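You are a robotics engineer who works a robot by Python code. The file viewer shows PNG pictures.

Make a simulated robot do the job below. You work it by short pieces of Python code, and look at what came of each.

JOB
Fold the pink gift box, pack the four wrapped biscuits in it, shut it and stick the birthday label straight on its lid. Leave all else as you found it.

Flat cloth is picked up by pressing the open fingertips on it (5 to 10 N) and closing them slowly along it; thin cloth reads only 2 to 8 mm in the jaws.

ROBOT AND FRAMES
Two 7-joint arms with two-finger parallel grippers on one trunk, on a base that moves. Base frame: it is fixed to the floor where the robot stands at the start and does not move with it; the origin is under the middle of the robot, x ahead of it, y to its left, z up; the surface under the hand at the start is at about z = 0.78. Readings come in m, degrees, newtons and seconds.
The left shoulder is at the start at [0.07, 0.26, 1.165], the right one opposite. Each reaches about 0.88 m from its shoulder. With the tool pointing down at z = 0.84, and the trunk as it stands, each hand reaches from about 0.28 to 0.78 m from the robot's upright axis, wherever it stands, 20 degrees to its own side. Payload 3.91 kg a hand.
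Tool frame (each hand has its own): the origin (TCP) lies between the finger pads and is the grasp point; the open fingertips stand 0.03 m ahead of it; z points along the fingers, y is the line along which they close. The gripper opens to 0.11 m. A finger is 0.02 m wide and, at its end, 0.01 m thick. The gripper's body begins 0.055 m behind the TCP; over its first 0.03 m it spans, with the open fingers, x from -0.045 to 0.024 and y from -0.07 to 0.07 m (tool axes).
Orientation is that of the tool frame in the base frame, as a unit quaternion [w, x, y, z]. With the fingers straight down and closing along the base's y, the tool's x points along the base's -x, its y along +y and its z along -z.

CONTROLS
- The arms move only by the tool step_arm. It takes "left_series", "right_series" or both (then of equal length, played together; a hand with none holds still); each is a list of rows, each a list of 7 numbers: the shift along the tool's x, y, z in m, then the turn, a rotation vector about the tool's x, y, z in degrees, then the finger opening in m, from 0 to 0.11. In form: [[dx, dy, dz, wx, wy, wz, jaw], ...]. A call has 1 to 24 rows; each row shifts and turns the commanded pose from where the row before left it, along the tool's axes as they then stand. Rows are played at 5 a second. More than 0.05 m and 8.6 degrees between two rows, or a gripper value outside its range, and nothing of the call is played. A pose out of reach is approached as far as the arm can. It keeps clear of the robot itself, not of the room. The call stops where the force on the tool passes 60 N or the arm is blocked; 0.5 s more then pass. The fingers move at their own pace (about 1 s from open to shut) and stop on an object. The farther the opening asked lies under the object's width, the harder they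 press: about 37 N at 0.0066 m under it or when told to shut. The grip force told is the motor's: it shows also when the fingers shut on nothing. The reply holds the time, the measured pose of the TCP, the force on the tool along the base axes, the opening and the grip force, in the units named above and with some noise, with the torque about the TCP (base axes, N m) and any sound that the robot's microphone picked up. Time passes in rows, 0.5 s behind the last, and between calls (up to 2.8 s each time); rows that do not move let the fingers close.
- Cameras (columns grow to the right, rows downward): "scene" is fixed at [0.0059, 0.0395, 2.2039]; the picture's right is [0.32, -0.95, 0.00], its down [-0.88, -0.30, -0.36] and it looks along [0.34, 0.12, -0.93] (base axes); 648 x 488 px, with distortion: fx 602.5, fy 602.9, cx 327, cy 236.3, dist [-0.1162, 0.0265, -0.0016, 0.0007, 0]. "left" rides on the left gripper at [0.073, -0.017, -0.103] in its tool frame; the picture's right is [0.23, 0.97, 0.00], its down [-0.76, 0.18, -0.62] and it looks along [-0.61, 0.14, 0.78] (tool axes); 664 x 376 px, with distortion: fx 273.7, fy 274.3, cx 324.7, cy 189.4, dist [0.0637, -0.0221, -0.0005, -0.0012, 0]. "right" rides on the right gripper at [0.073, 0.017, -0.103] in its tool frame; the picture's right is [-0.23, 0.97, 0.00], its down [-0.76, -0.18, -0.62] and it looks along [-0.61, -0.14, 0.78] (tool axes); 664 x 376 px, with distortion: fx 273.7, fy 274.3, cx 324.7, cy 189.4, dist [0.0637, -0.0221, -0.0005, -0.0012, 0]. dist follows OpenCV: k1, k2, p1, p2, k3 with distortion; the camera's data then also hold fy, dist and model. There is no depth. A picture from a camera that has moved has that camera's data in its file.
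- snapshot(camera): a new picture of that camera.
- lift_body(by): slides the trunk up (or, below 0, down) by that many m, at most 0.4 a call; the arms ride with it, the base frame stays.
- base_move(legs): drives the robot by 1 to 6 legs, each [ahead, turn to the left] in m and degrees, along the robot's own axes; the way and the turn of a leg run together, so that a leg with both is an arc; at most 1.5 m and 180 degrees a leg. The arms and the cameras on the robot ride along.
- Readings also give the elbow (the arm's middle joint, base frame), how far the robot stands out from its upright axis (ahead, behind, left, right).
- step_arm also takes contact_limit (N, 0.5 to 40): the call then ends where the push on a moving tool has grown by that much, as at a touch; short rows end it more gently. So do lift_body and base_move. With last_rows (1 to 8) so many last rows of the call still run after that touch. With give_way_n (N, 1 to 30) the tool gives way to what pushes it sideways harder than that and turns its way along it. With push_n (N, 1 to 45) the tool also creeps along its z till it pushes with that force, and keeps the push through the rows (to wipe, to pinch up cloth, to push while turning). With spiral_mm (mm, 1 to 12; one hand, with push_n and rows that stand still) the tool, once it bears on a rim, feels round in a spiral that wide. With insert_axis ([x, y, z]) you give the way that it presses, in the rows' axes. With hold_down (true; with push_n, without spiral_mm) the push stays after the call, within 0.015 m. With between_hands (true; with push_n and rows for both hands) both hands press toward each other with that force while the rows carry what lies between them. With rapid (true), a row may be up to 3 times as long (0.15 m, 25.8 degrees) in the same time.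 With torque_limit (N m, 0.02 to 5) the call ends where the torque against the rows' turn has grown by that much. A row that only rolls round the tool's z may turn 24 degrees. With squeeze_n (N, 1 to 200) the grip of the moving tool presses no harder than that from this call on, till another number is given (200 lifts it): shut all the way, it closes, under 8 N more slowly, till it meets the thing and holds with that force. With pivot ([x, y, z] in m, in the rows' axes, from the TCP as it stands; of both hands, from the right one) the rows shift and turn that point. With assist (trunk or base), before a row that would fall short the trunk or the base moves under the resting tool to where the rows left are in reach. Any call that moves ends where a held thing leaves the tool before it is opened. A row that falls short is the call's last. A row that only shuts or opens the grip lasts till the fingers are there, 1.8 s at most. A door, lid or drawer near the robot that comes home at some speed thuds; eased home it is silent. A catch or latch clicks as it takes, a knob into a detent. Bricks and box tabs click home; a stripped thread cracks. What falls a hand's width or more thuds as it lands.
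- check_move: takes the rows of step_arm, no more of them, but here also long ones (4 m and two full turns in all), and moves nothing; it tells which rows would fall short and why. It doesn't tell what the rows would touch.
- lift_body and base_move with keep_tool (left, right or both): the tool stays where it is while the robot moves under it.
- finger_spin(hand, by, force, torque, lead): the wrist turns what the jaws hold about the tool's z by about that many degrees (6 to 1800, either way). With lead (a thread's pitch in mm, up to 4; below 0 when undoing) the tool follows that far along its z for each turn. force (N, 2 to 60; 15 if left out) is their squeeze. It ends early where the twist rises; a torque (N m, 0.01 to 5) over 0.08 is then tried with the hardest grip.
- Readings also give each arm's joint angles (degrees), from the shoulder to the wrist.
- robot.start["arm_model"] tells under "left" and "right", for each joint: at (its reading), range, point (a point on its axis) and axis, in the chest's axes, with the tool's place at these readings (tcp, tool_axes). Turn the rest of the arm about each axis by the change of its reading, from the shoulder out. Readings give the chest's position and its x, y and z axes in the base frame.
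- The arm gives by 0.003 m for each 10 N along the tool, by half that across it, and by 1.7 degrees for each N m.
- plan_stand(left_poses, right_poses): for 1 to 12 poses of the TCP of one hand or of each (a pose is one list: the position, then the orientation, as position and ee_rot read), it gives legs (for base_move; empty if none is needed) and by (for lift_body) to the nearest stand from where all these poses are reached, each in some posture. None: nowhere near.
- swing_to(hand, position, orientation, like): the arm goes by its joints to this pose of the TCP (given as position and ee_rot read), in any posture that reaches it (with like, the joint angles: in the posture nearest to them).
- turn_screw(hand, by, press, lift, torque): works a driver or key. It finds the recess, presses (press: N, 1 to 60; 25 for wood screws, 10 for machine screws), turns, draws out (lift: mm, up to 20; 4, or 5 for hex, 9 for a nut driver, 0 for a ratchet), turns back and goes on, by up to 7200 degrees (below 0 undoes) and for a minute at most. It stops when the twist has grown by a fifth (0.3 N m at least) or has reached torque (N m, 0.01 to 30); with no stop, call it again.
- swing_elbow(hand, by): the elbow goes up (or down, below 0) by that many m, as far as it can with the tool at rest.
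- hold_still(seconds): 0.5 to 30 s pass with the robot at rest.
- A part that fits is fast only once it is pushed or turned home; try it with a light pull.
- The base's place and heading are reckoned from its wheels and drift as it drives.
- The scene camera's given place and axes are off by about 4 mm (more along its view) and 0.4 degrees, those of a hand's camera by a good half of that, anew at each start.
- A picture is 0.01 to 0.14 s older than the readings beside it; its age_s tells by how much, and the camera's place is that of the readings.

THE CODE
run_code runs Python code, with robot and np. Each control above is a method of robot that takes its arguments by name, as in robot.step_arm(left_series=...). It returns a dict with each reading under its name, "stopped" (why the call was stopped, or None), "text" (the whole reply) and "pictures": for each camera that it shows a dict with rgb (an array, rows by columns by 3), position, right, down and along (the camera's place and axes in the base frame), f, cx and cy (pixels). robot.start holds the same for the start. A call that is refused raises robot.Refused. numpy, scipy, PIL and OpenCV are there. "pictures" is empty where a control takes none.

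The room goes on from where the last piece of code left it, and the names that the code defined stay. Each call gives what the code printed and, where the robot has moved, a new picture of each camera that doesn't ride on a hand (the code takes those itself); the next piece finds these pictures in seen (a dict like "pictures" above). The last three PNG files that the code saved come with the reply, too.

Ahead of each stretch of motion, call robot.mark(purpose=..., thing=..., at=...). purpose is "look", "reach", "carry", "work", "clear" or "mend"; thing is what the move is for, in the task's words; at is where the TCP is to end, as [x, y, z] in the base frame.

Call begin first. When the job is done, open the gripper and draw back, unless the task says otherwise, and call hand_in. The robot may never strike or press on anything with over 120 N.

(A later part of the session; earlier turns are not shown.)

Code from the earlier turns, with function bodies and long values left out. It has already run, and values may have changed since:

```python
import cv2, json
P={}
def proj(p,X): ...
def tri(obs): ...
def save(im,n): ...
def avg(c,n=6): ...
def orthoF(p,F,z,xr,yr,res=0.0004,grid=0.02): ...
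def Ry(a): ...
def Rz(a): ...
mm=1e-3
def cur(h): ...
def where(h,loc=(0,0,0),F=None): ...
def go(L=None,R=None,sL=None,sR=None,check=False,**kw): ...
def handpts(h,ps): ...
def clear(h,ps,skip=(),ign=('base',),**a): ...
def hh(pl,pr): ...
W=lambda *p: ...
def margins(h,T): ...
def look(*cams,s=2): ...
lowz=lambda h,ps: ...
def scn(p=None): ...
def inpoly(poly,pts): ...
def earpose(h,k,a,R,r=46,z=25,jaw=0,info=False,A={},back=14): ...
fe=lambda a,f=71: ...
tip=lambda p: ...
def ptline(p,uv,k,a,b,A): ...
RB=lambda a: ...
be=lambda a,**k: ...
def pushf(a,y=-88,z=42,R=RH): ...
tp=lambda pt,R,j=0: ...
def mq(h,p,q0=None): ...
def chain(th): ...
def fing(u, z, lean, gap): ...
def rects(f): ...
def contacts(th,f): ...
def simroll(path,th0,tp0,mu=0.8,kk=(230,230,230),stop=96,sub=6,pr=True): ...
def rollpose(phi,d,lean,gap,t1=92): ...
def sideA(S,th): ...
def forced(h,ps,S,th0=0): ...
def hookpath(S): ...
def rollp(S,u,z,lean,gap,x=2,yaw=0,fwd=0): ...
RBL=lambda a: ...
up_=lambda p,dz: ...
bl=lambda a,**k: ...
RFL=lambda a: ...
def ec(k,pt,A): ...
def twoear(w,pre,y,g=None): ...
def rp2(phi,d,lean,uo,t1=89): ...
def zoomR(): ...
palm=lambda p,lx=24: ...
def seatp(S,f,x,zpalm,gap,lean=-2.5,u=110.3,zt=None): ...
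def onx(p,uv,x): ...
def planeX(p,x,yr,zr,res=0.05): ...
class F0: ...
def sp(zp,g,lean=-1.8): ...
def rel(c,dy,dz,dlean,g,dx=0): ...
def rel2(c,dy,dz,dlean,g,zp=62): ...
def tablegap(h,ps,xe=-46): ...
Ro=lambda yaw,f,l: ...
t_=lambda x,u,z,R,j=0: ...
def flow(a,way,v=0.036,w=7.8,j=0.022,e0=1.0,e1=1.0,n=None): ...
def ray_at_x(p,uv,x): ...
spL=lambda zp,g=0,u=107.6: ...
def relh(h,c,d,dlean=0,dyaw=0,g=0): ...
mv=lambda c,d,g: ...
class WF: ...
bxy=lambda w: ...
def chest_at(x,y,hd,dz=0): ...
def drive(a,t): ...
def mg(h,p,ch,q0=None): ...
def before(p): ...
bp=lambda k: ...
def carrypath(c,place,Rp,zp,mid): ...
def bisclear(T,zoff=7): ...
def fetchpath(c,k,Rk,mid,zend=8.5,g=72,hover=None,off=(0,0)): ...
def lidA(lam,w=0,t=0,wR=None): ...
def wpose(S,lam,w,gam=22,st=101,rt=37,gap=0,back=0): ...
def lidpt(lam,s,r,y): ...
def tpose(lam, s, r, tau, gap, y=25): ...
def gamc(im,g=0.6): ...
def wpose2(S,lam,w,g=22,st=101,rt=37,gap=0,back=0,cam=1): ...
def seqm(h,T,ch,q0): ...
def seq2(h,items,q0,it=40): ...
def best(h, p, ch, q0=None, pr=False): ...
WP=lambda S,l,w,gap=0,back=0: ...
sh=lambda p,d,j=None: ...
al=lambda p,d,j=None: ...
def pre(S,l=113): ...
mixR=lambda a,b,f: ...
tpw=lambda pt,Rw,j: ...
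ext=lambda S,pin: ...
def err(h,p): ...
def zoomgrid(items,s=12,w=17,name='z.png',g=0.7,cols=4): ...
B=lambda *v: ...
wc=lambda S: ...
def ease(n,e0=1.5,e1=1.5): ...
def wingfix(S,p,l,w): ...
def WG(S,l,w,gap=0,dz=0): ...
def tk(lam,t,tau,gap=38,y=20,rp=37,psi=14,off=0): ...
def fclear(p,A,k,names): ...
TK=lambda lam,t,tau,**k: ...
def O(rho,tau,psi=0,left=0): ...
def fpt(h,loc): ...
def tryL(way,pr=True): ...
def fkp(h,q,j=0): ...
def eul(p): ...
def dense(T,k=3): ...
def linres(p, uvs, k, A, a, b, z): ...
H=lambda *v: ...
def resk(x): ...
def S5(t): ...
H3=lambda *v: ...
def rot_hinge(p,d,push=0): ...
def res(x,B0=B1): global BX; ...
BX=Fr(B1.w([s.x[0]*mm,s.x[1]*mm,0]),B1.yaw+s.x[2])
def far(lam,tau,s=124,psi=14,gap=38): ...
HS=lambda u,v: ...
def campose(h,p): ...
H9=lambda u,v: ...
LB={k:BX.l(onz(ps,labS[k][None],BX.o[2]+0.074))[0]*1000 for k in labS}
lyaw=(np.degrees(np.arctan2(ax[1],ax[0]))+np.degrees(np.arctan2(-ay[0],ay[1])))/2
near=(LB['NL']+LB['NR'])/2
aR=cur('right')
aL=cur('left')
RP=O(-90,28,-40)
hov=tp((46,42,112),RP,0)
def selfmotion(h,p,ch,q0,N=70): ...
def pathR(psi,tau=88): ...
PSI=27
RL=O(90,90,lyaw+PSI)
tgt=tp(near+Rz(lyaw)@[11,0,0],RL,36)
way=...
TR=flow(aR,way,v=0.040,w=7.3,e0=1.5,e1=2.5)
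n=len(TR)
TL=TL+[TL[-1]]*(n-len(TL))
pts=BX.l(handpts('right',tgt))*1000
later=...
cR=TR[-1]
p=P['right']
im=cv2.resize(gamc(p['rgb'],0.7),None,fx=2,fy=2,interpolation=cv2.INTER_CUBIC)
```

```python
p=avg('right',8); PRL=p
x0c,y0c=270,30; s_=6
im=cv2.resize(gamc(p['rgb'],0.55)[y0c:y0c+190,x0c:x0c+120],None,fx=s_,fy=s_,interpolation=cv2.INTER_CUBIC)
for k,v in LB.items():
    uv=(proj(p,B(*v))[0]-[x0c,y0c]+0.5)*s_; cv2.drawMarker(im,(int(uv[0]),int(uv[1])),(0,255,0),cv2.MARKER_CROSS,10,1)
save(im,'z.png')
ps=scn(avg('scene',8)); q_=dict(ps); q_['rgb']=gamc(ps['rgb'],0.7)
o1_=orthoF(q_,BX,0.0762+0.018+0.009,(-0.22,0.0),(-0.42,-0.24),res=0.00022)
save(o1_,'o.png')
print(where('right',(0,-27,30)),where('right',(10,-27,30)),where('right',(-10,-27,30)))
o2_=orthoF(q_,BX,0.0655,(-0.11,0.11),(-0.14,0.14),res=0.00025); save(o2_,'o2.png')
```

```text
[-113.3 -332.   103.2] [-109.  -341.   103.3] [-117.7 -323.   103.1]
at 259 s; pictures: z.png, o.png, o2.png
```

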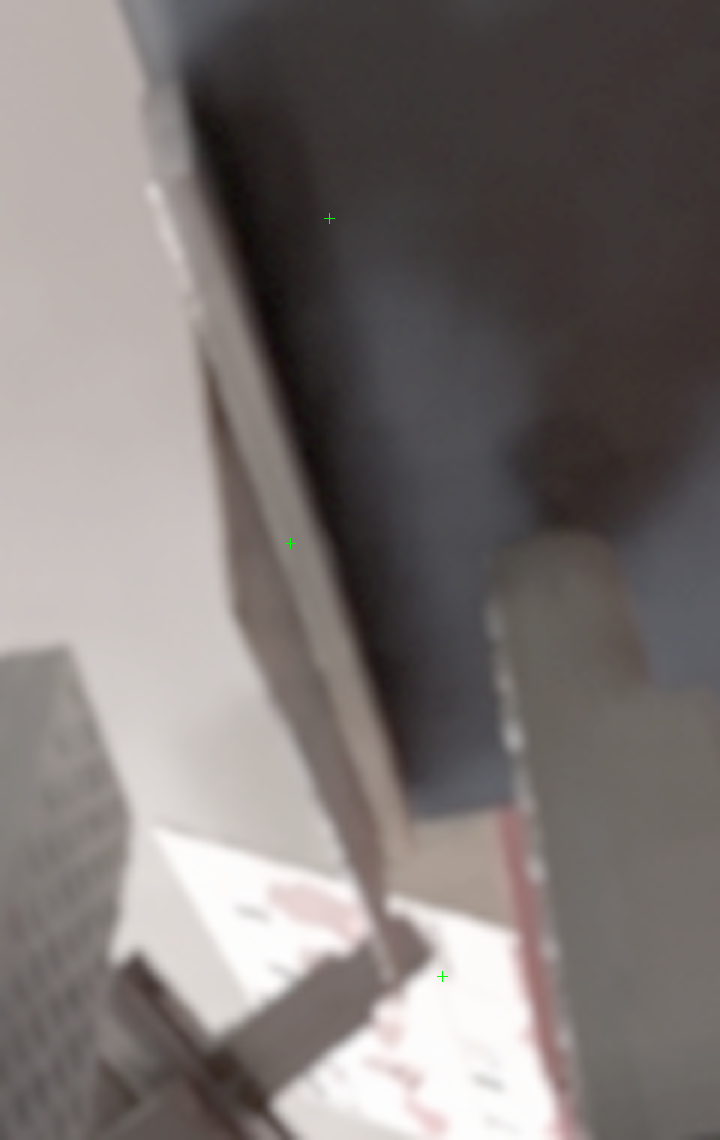

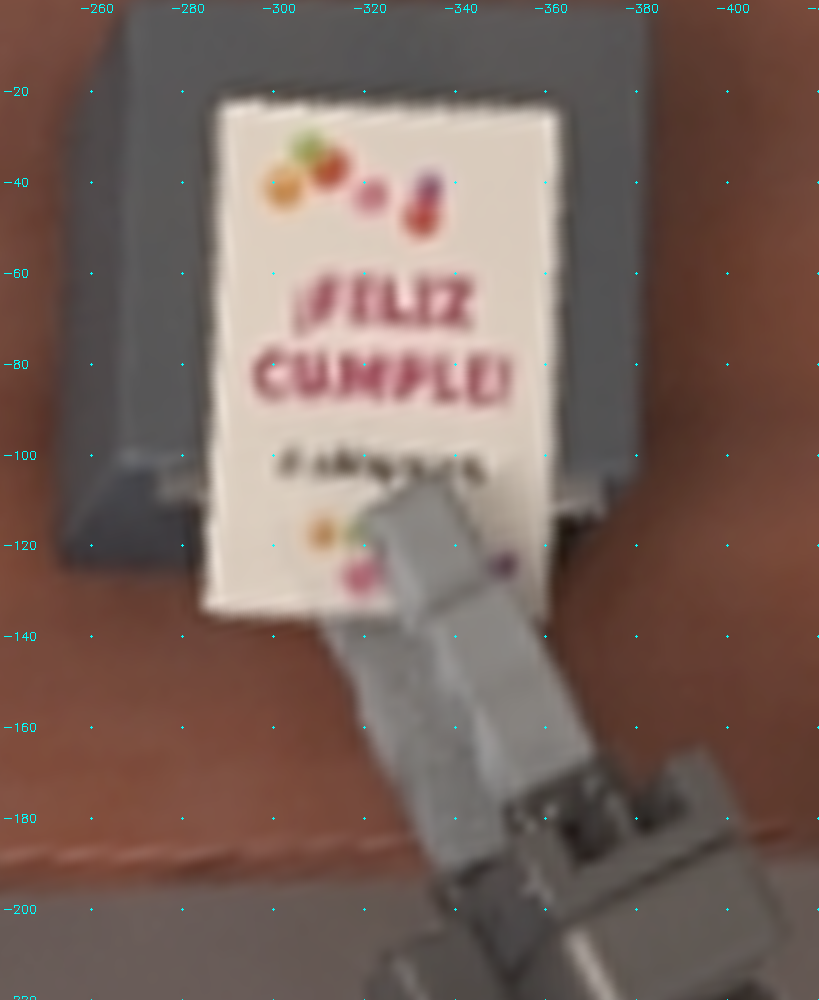

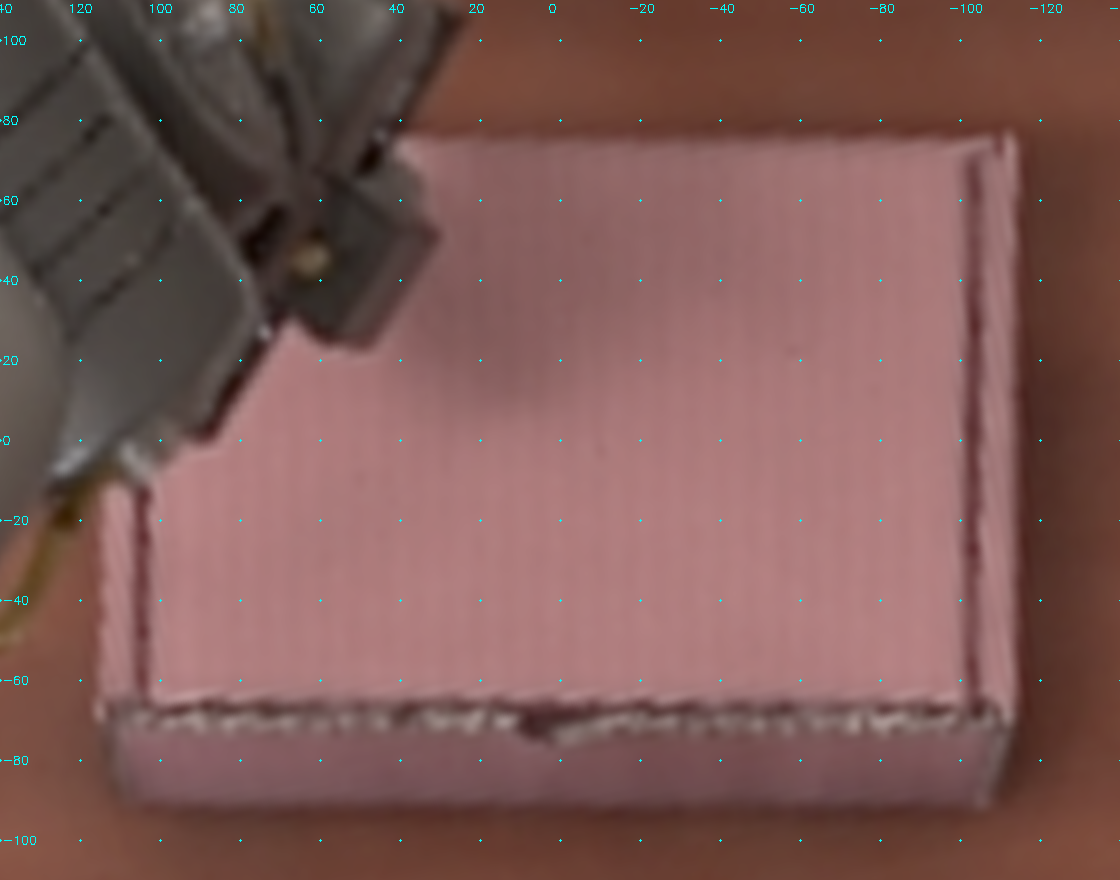

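```python
aR=cur('right')
g0=sh(aR,(-1.8,-0.8,0),30); g1=(g0[0],g0[1],0.)
robot.mark(purpose='reach',thing="pinch the birthday label's free end",at=[float(v) for v in g1[0]])
r=go(None,[g0,g1]); cR=g1; GRAB=cur('right')
ps=scn(avg('scene',6)); SGRAB=ps
def peel(a,fw=0,up=0):
    piv=B(-17.5,-337,76.2)[0]; Rw=BX.R@Rz(lyaw)@Ry(a)@Rz(-lyaw)@BX.R.T
    return (piv+Rw@(g1[0]-piv)+BX.R@np.array([fw,0,up])*mm,Rw@g1[1],0.)
TR=[peel(2,0.1),peel(5,0.5),peel(8,1.0)]
print([tip(p) for p in TR])
robot.mark(purpose='work',thing="peel the birthday label off the dispenser",at=[float(v) for v in TR[-1][0]])
r=go(None,TR,sR=cR,contact_limit=6); 
if not r['stopped']: cR=TR[-1]
err('right',TR[-1])
look('right')
p=P['right']; save(cv2.resize(gamc(p['rgb'],0.6)[:260,200:480],None,fx=4,fy=4,interpolation=cv2.INTER_CUBIC),'right.png')
```

```text
t 259.6 stopped None
right joints allow a turn about the tool's z of: [200.0, -150.0]
  left tcp [ 36.6  49.5 126.6] F [1.3 0.3 0.1] T [-0.   -0.03  0.01] gap 0.0002 grip 29.5 q [  98    3 -125   50  -39   20   21]
  right tcp [-142.1 -345.7   75.4] F [0.8 0.2 0.7] T [0.04 0.   0.02] gap 0.0002 grip 36.8 q [  61   57 -123  100   59   -9  -24]
[array([-115., -333.,   80.]), array([-114., -333.,   85.]), array([-113., -333.,   90.])]
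t 260.9 stopped None
right joints allow a turn about the tool's z of: [190.0, -150.0]
  left tcp [ 36.5  49.4 126.5] F [-1.   0.7 -1.1] T [-0.01 -0.02 -0.03] gap 0.0002 grip 28.6 q [  98    3 -125   49  -39   20   21]
  right tcp [-140.8 -344.2   91.9] F [-0.4 -0.7  0.3] T [0.   0.   0.03] gap 0.0003 grip 37.1 q [  66   62 -120  107   46  -14  -19]
right err [-0.8  1.9 -1.7] [ 0.6  0.1 -0.3]
at 261 s; pictures: scene, right.png
```

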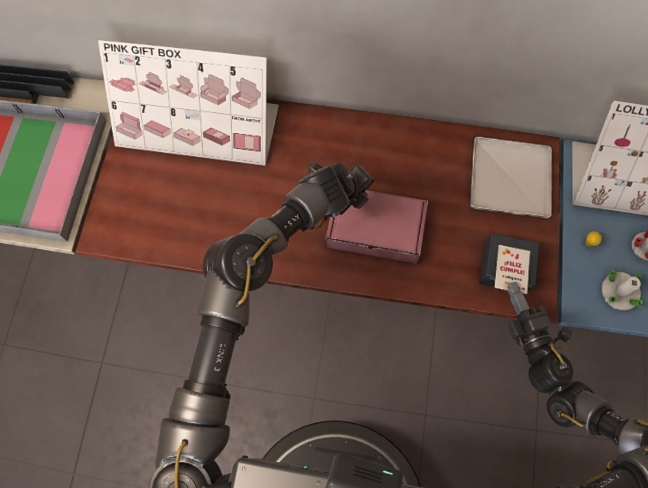

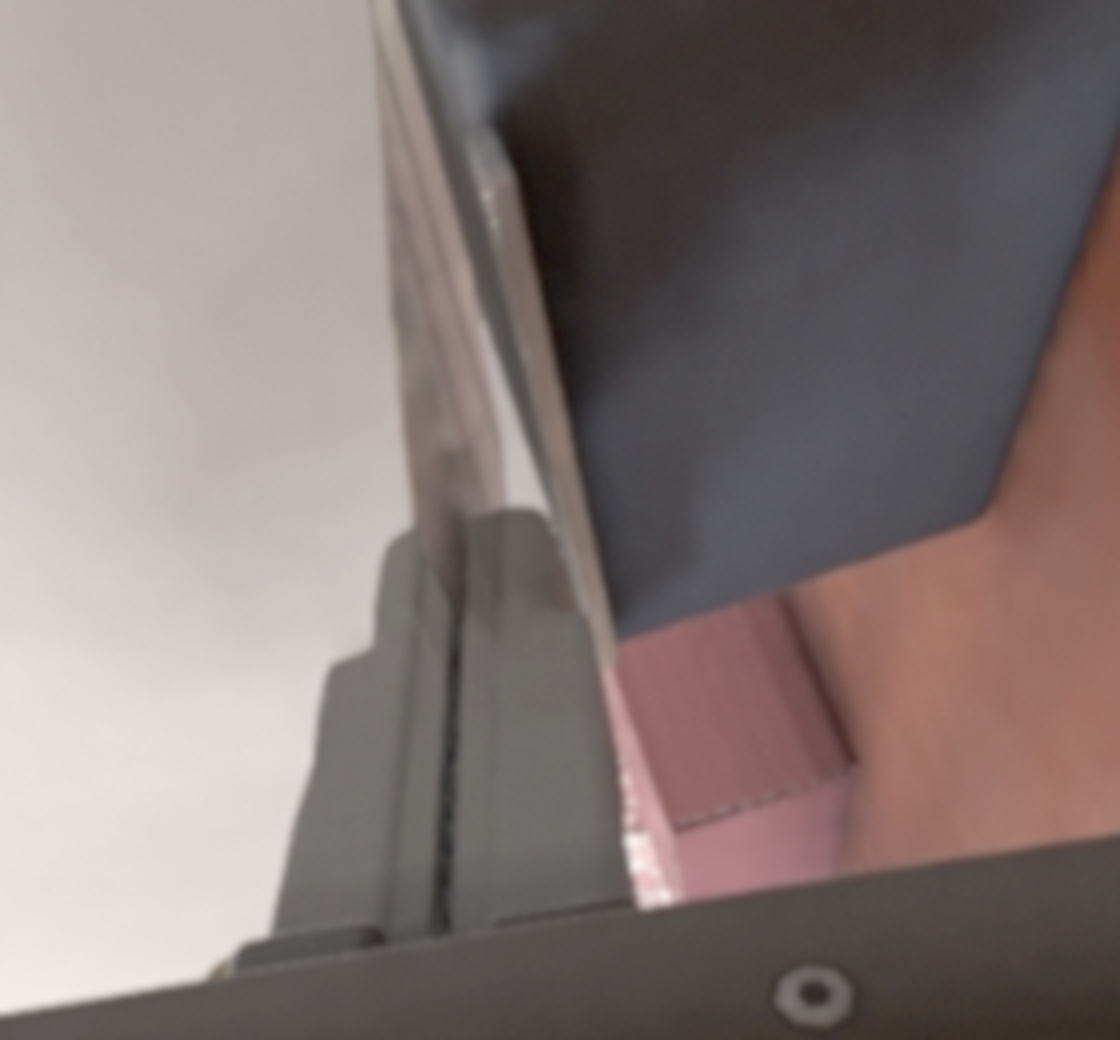

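```python
TR=[peel(12,1.3,1),peel(15,1.3,5),peel(15,0.5,14),peel(12,-1,26),peel(9,-3,37)]
print([tip(p) for p in TR])
robot.mark(purpose='work',thing="peel the birthday label off the dispenser",at=[float(v) for v in TR[-1][0]])
r=go(None,TR,sR=cR,contact_limit=6)
if not r['stopped']: cR=TR[-1]
err('right',TR[-1])
look('right')
p=P['right']; save(cv2.resize(gamc(p['rgb'],0.6)[:260,200:480],None,fx=4,fy=4,interpolation=cv2.INTER_CUBIC),'right.png')
ps=scn(avg('scene',8)); q_=dict(ps); q_['rgb']=gamc(ps['rgb'],0.7)
save(orthoF(q_,BX,0.120,(-0.2,0.02),(-0.42,-0.24),res=0.00022),'o.png')
```

```text
[array([-112., -333.,   98.]), array([-111., -333.,  106.]), array([-111., -333.,  115.]), array([-114., -333.,  123.]), array([-117., -333.,  128.])]
t 263.2 stopped None
right joints allow a turn about the tool's z of: [190.0, -150.0]
  left tcp [ 36.5  49.5 126.5] F [0.5 0.4 0.8] T [ 0.02 -0.02  0.02] gap 0.0002 grip 29.0 q [  98    3 -125   49  -39   20   21]
  right tcp [-143.7 -345.4  129.7] F [-0.  -0.1  0.3] T [-0.01 -0.02 -0.01] gap 0.0002 grip 37.0 q [  71   66 -118  113   39  -17  -18]
right err [-0.1  0.8 -3.3] [ 0.2  0.4 -0.1]
at 263 s; pictures: scene, right.png, o.png
```

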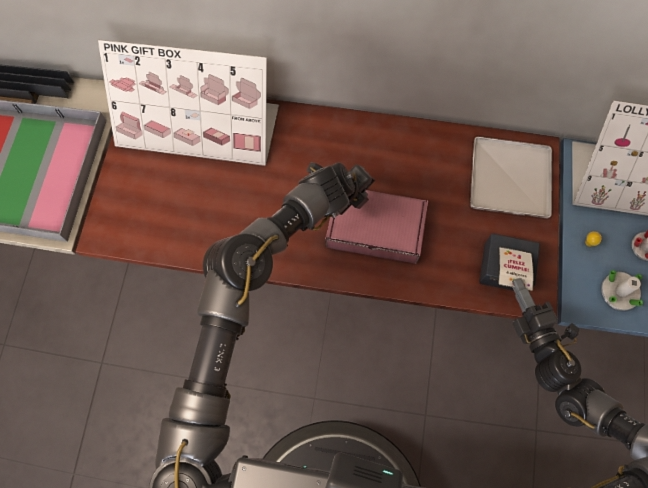

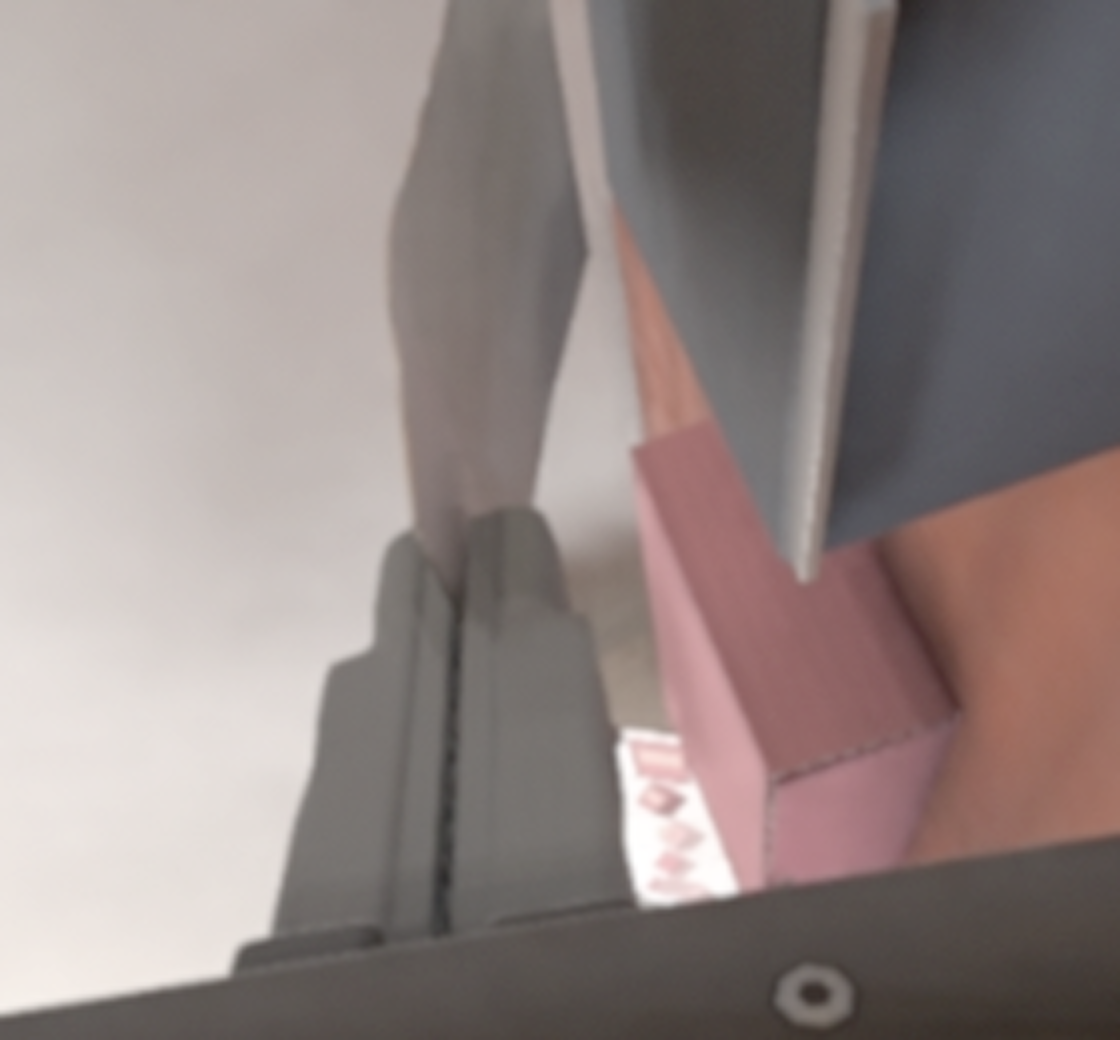

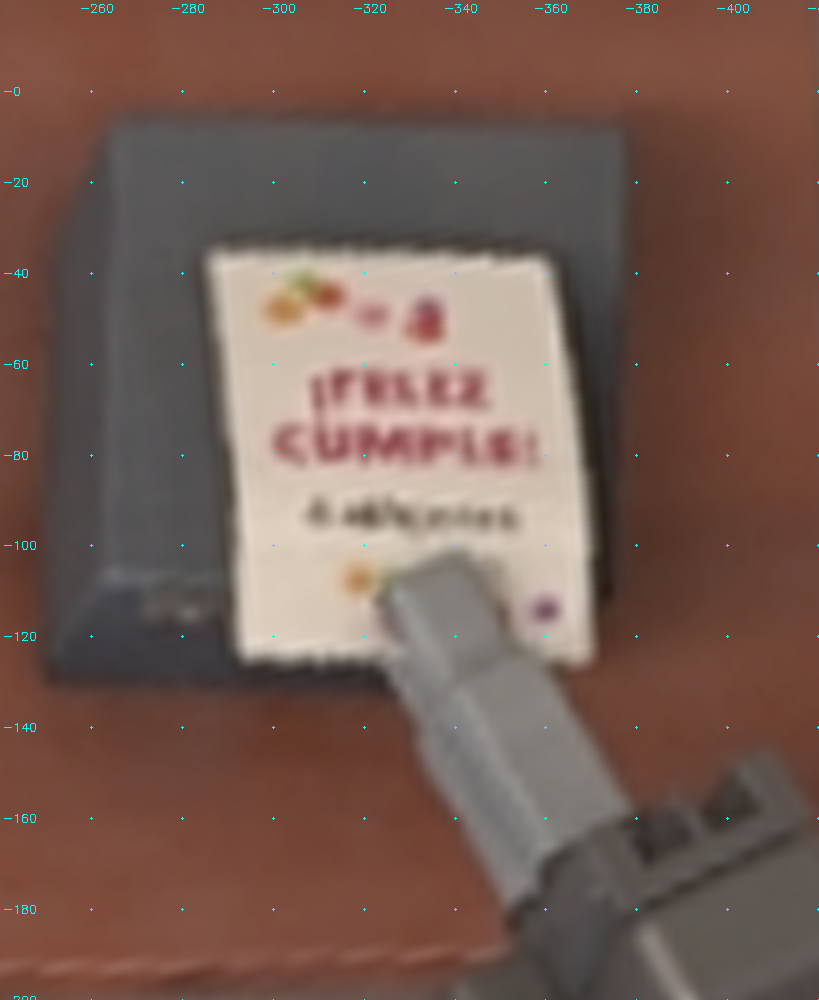

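```python
uvS=proj(ps,B(-35.5,-286,120))[0]; uvR=(np.array([587,253])+0.5)/4-0.5+[200,0]-[-3,2]
X,e=tri([(ps,uvS),(P['right'],uvR)]); print('far-left corner',(BX.l(X)*1000).round(1),e,where('right',(0,0,30)))
Rrel=(Rz(lyaw)).T@BX.R.T@g1[1]   # hand in the label's frame
def LP(x,y,z,a,yaw=0,gap=0): return tp((x,y,z),Rz(yaw)@Ry(a)@Rrel,gap)
hv=LP(-31,-20,116,4)
aR=cur('right')
TR=flow(aR,[LP(-98,-270,133,6,-1),LP(-55,-120,130,4,-0.3),hv],v=0.028,e0=3,e1=4)
print(len(TR),[tip(p).tolist() for p in TR],margins('right',TR),min(hh(cur('left'),p)[0] for p in TR))
r=go(None,TR,check=True)
if 'every row' in r['text']:
    robot.mark(purpose='carry',thing="the birthday label to the box's lid",at=[float(v) for v in LP(-37,-20,77,7)[0]])
    r=go(None,TR); cR=TR[-1]; err('right',cR)
    look('right','left')
    p=P['right']; save(cv2.resize(gamc(p['rgb'],0.6)[:260,200:480],None,fx=4,fy=4,interpolation=cv2.INTER_CUBIC),'right.png')
    ps=scn(avg('scene',8)); q_=dict(ps); q_['rgb']=gamc(ps['rgb'],0.7)
    save(orthoF(q_,BX,0.116,(-0.12,0.1),(-0.13,0.12),res=0.00022),'o.png')
```

```text
far-left corner [ -21.2 -294.1   86.5] [array([ 0.2, -0.2]), array([0.6, 0.7])] [-117.1 -332.4  125.2]
16 [[-116.0, -328.0, 126.0], [-112.0, -316.0, 128.0], [-106.0, -295.0, 131.0], [-98.0, -270.0, 133.0], [-91.0, -245.0, 133.0], [-83.0, -220.0, 133.0], [-76.0, -195.0, 132.0], [-69.0, -170.0, 132.0], [-62.0, -145.0, 131.0], [-55.0, -120.0, 130.0], [-49.0, -95.0, 128.0], [-43.0, -70.0, 125.0], [-37.0, -48.0, 121.0], [-34.0, -33.0, 118.0], [-32.0, -23.0, 117.0], [-31.0, -20.0, 116.0]] ([30, 30, 30, 30, 31, 32, 33, 35, 37, 39, 42, 45, 47, 46, 44, 44], array([ 52.,  21., -87.,  92.,  33., -34., -39.])) 67.2
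right_series 16 (np.float64(0.026), np.float64(1.39))
every row is in reach
t 267.3 stopped None
right joints allow a turn about the tool's z of: [250.0, -170.0]
  left tcp [ 36.5  49.2 126.8] F [-0.5  0.2  0.7] T [ 0.03 -0.03 -0.02] gap 0.0002 grip 29.4 q [  98    3 -125   50  -39   20   21]
  right tcp [-57.  -33.7 122.3] F [-0.5 -0.3  0. ] T [0.   0.   0.03] gap 0.0002 grip 36.7 q [  66   20 -110   91   43  -40  -26]
right err [0.6 0.1 4.4] [-0.  -0.4  0. ]
at 267 s; pictures: scene, left.png, right.png, o.png
```

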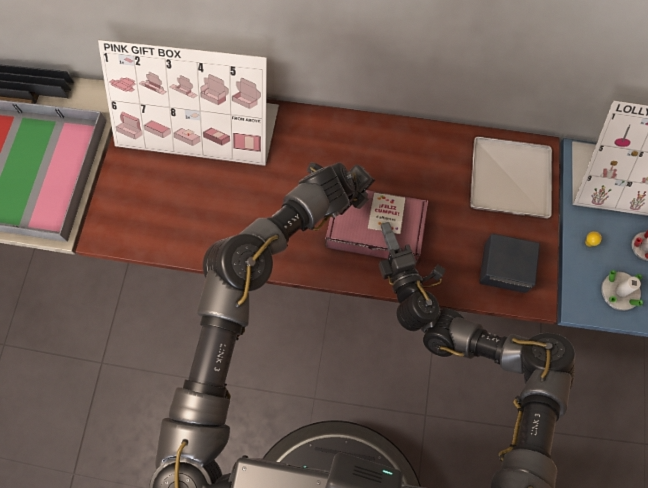

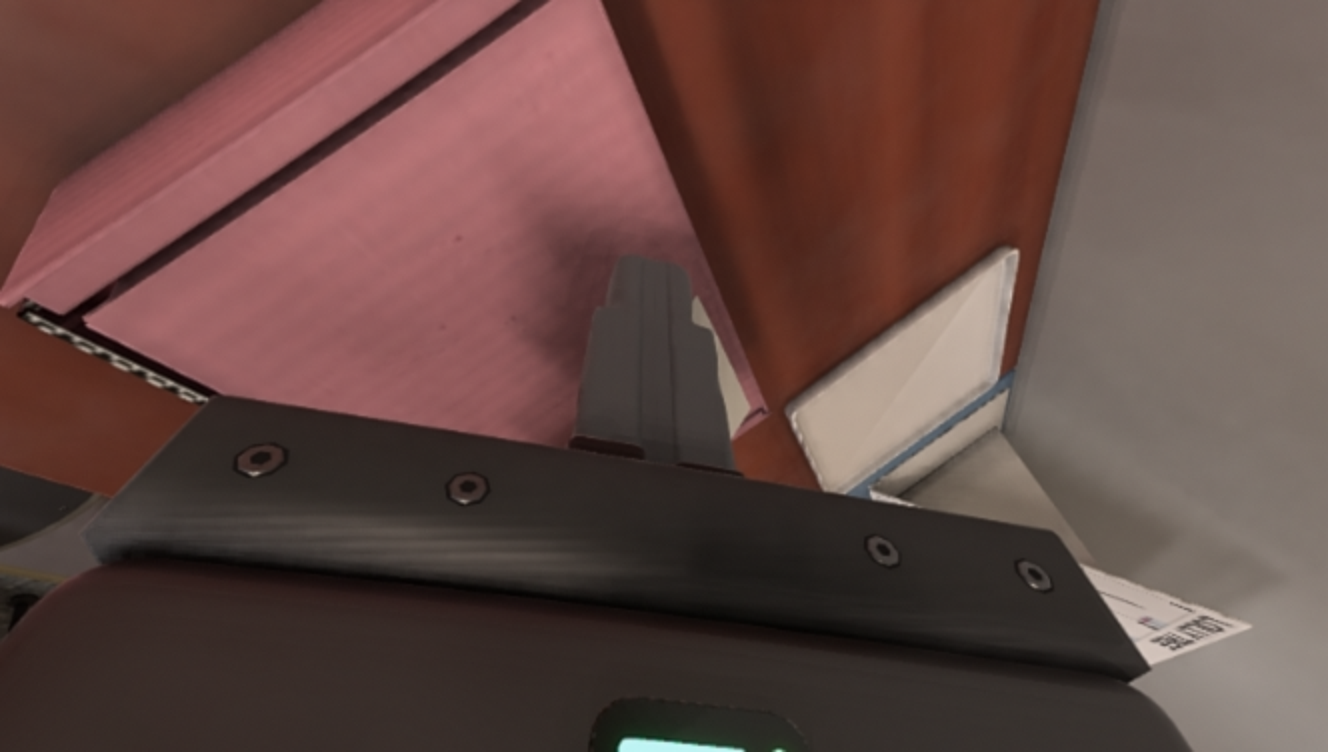

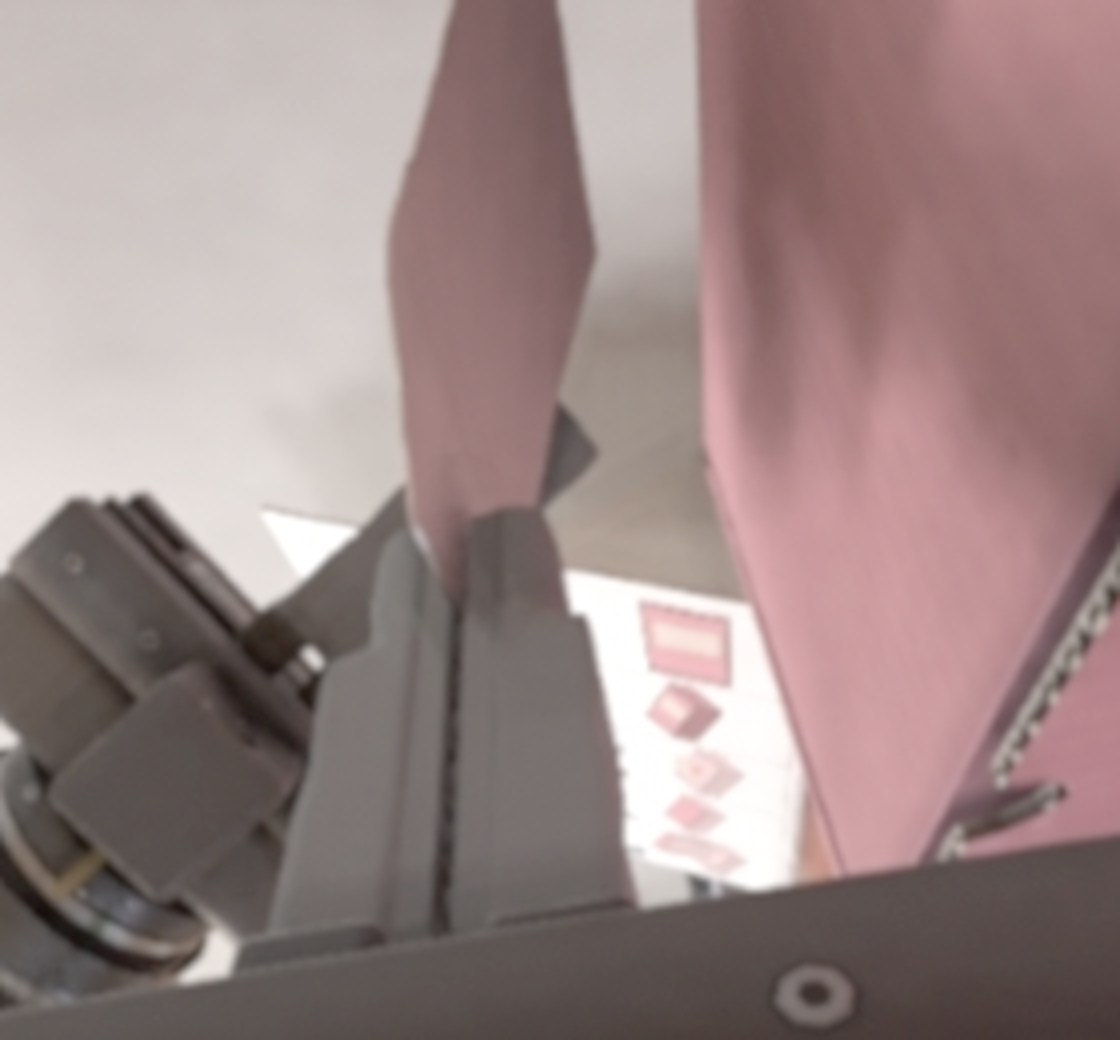

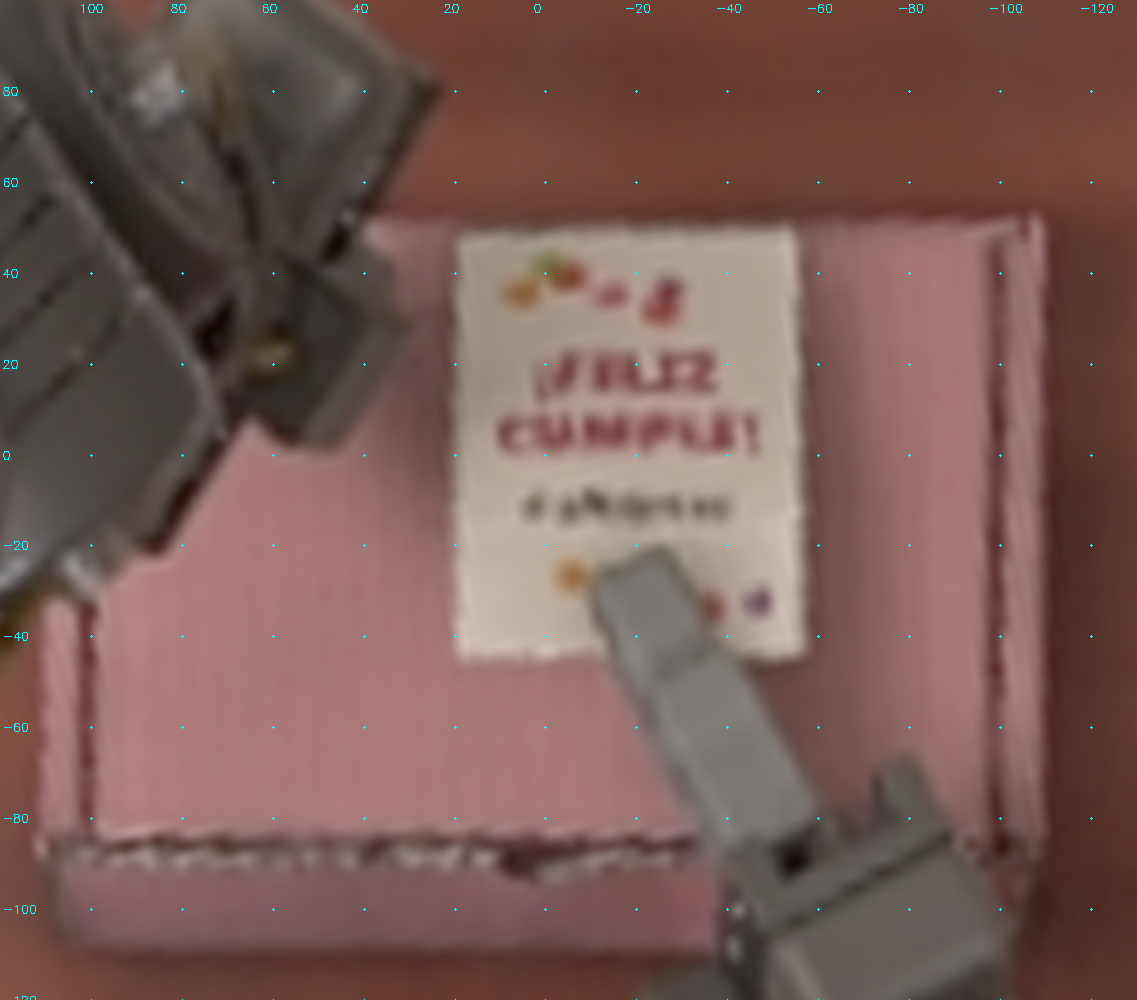

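```python
from scipy.ndimage import map_coordinates, gaussian_filter1d
def edge(p,z,a,b,nrm,ch=1,w=5,n=30,sign=0):
    # fit a straight edge near the segment a-b (box mm) on the plane z; returns offsets along nrm at both ends and the angle
    im=p['rgb'].astype(float); im=im[...,ch] if ch is not None else im.mean(2)
    a,b,nrm=map(lambda v:np.array(v,float),(a,b,nrm)); ds=np.arange(-w,w+.01,0.2); S=np.linspace(0,1,n); o=[]
    for s in S:
        pts=(a+(b-a)*s)+ds[:,None]*nrm; uv=proj(p,BX.w(np.c_[pts,np.full(len(ds),z)]*mm)); v=map_coordinates(im,[uv[:,1],uv[:,0]],order=1)
        g=np.gradient(gaussian_filter1d(v,2)); g=np.abs(g) if sign==0 else np.maximum(g*sign,0); g=g**2; o.append((g*ds).sum()/g.sum())
    c=np.polyfit(S,o,1); d=b-a; L=np.linalg.norm(d); ang=np.degrees(np.arctan(c[0]/L))*np.sign(d[0]*nrm[1]-d[1]*nrm[0])
    return round(float(c[1]+c[0]/2),2),round(float(ang),2)
ps=scn(avg('scene',12))
print('box back',edge(ps,65.3,(75,-95),(75,-62),(1,0),sign=-1),'box front bottom',edge(ps,0,(-70,-25),(-70,105),(1,0),ch=2,sign=1),'right side',edge(ps,65.5,(-55,-113),(65,-113),(0,1),sign=1))
print('old back',edge(SGRAB,65.3,(75,-95),(75,20),(1,0),sign=-1),'old front',edge(SGRAB,0,(-70,-100),(-70,105),(1,0),ch=2,sign=1))
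print('label far',edge(ps,116,(49,-50),(49,14),(1,0),w=3.5,sign=-1),'near L',edge(ps,116,(-45,-10),(-45,16),(1,0),sign=1))
print('label left',edge(ps,116,(-40,19),(45,19),(0,1),sign=-1),'right',edge(ps,116,(-40,-57),(45,-56),(0,1),sign=1))
pr=P['right']
uvS=proj(ps,B(49,18.7,116))[0]; uvR=(np.array([595,253])+0.5)/4-0.5+[200,0]-[-3,2]
X,e=tri([(ps,uvS),(pr,uvR)]); print('far-left',(BX.l(X)*1000).round(1),e,'tip',where('right',(0,0,30)))
zoomgrid([(pr,B(73.5,113.2,65.5),'back left'),(pr,B(-69.5,-10,64),'notch R'),(pr,B(-69.5,10,64),'notch L'),(pr,B(75.5,0,65.3),'back mid')])
```

```text
box back (0.04, 0.31) box front bottom (2.22, -0.17) right side (-0.47, -0.15)
old back (-0.09, 0.05) old front (2.17, -0.1)
label far (0.23, 0.62) near L (0.7, 1.89)
label left (0.66, -0.29) right (0.65, 0.2)
far-left [63.7 17.7 87.9] [array([ 0.6, -0.4]), array([1.1, 2.1])] tip [-30.4 -19.9 120.4]
at 267 s; pictures: z.png
```

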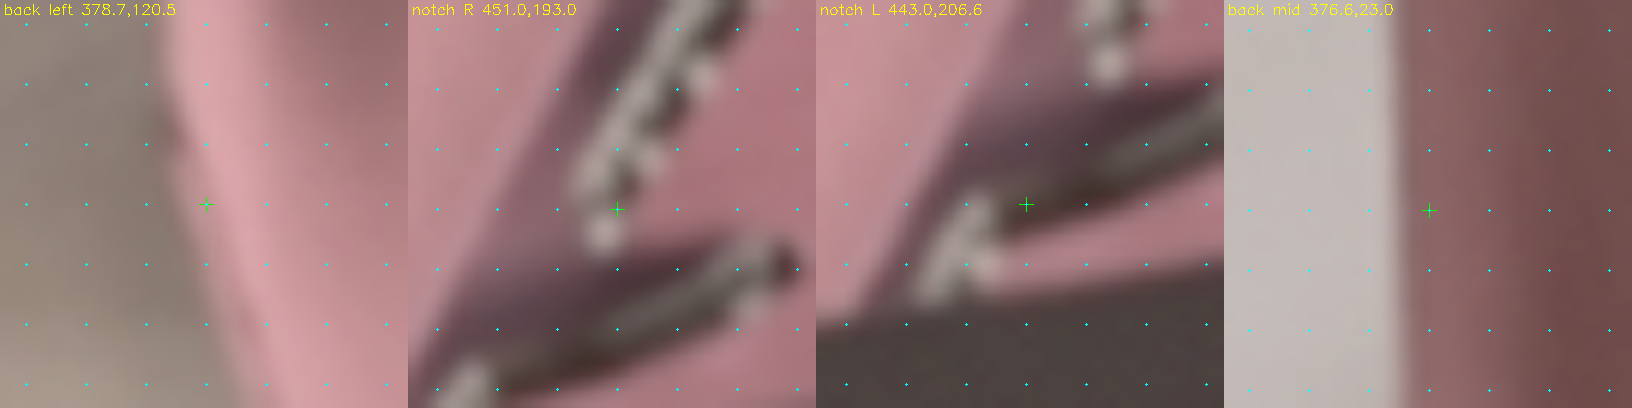

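```python
aR=cur('right')
way=[LP(-33.6,-21.4,106,4,-0.15),LP(-34.0,-21.6,97,4.5,-0.15),LP(-36.3,-21.6,87,7,-0.15),LP(-37.6,-21.6,79,10,-0.15)]
TR=flow(aR,way,n=8,e0=1.5,e1=2.5)
for p in TR: print(tip(p),clear('right',p)[:1],lowz('right',p))
robot.mark(purpose='carry',thing="lay the birthday label on the lid",at=[float(v) for v in TR[-1][0]])
r=go(None,TR); cR=TR[-1]; err('right',cR)
look('right','left')
p=P['right']; save(cv2.resize(gamc(p['rgb'],0.6)[:260,200:480],None,fx=4,fy=4,interpolation=cv2.INTER_CUBIC),'right.png')
ps=scn(avg('scene',12)); q_=dict(ps); q_['rgb']=gamc(ps['rgb'],0.7)
save(orthoF(q_,BX,0.0655,(-0.11,0.11),(-0.13,0.12),res=0.00022),'o.png')
print('far',edge(ps,65.5,(60,-52),(60,12),(1,0),w=4,sign=-1),'left',edge(ps,68,(-35,18),(52,18),(0,1),sign=-1),'right',edge(ps,68,(-35,-58),(52,-58),(0,1),sign=1))
```

```text
[-31. -20. 118.] [(29.8, 'body', 'front')] 57.9
[-33. -21. 110.] [(31.4, 'body', 'front')] 50.8
[-34. -22. 102.] [(26.1, 'F+', 'lid')] 42.9
[-34. -22.  94.] [(18.4, 'F+', 'lid')] 36.0
[-36. -22.  87.] [(12.1, 'F+', 'lid')] 31.3
[-37. -22.  82.] [(7.7, 'F+', 'lid')] 28.4
[-38. -22.  80.] [(5.7, 'F+', 'lid')] 27.2
[-38. -22.  79.] [(5.2, 'F+', 'lid')] 27.0
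t 269.1 stopped None
right joints allow a turn about the tool's z of: [250.0, -180.0]
  left tcp [ 36.5  49.3 126.8] F [-0.3  0.1  0. ] T [-0.03 -0.02  0.  ] gap 0.0002 grip 29.2 q [  98    3 -125   50  -39   20   21]
  right tcp [-64.4 -35.9  82.7] F [-0.2  0.8 -0.3] T [0.01 0.02 0.01] gap 0.0002 grip 36.8 q [  64   20 -109   90   38  -41  -20]
right err [-0.5 -0.6 -1.1] [ 0.1 -0.1 -0.2]
far (-0.64, -0.42) left (-0.86, 0.03) right (-0.79, 0.33)
at 269 s; pictures: scene, left.png, right.png, o.png
```

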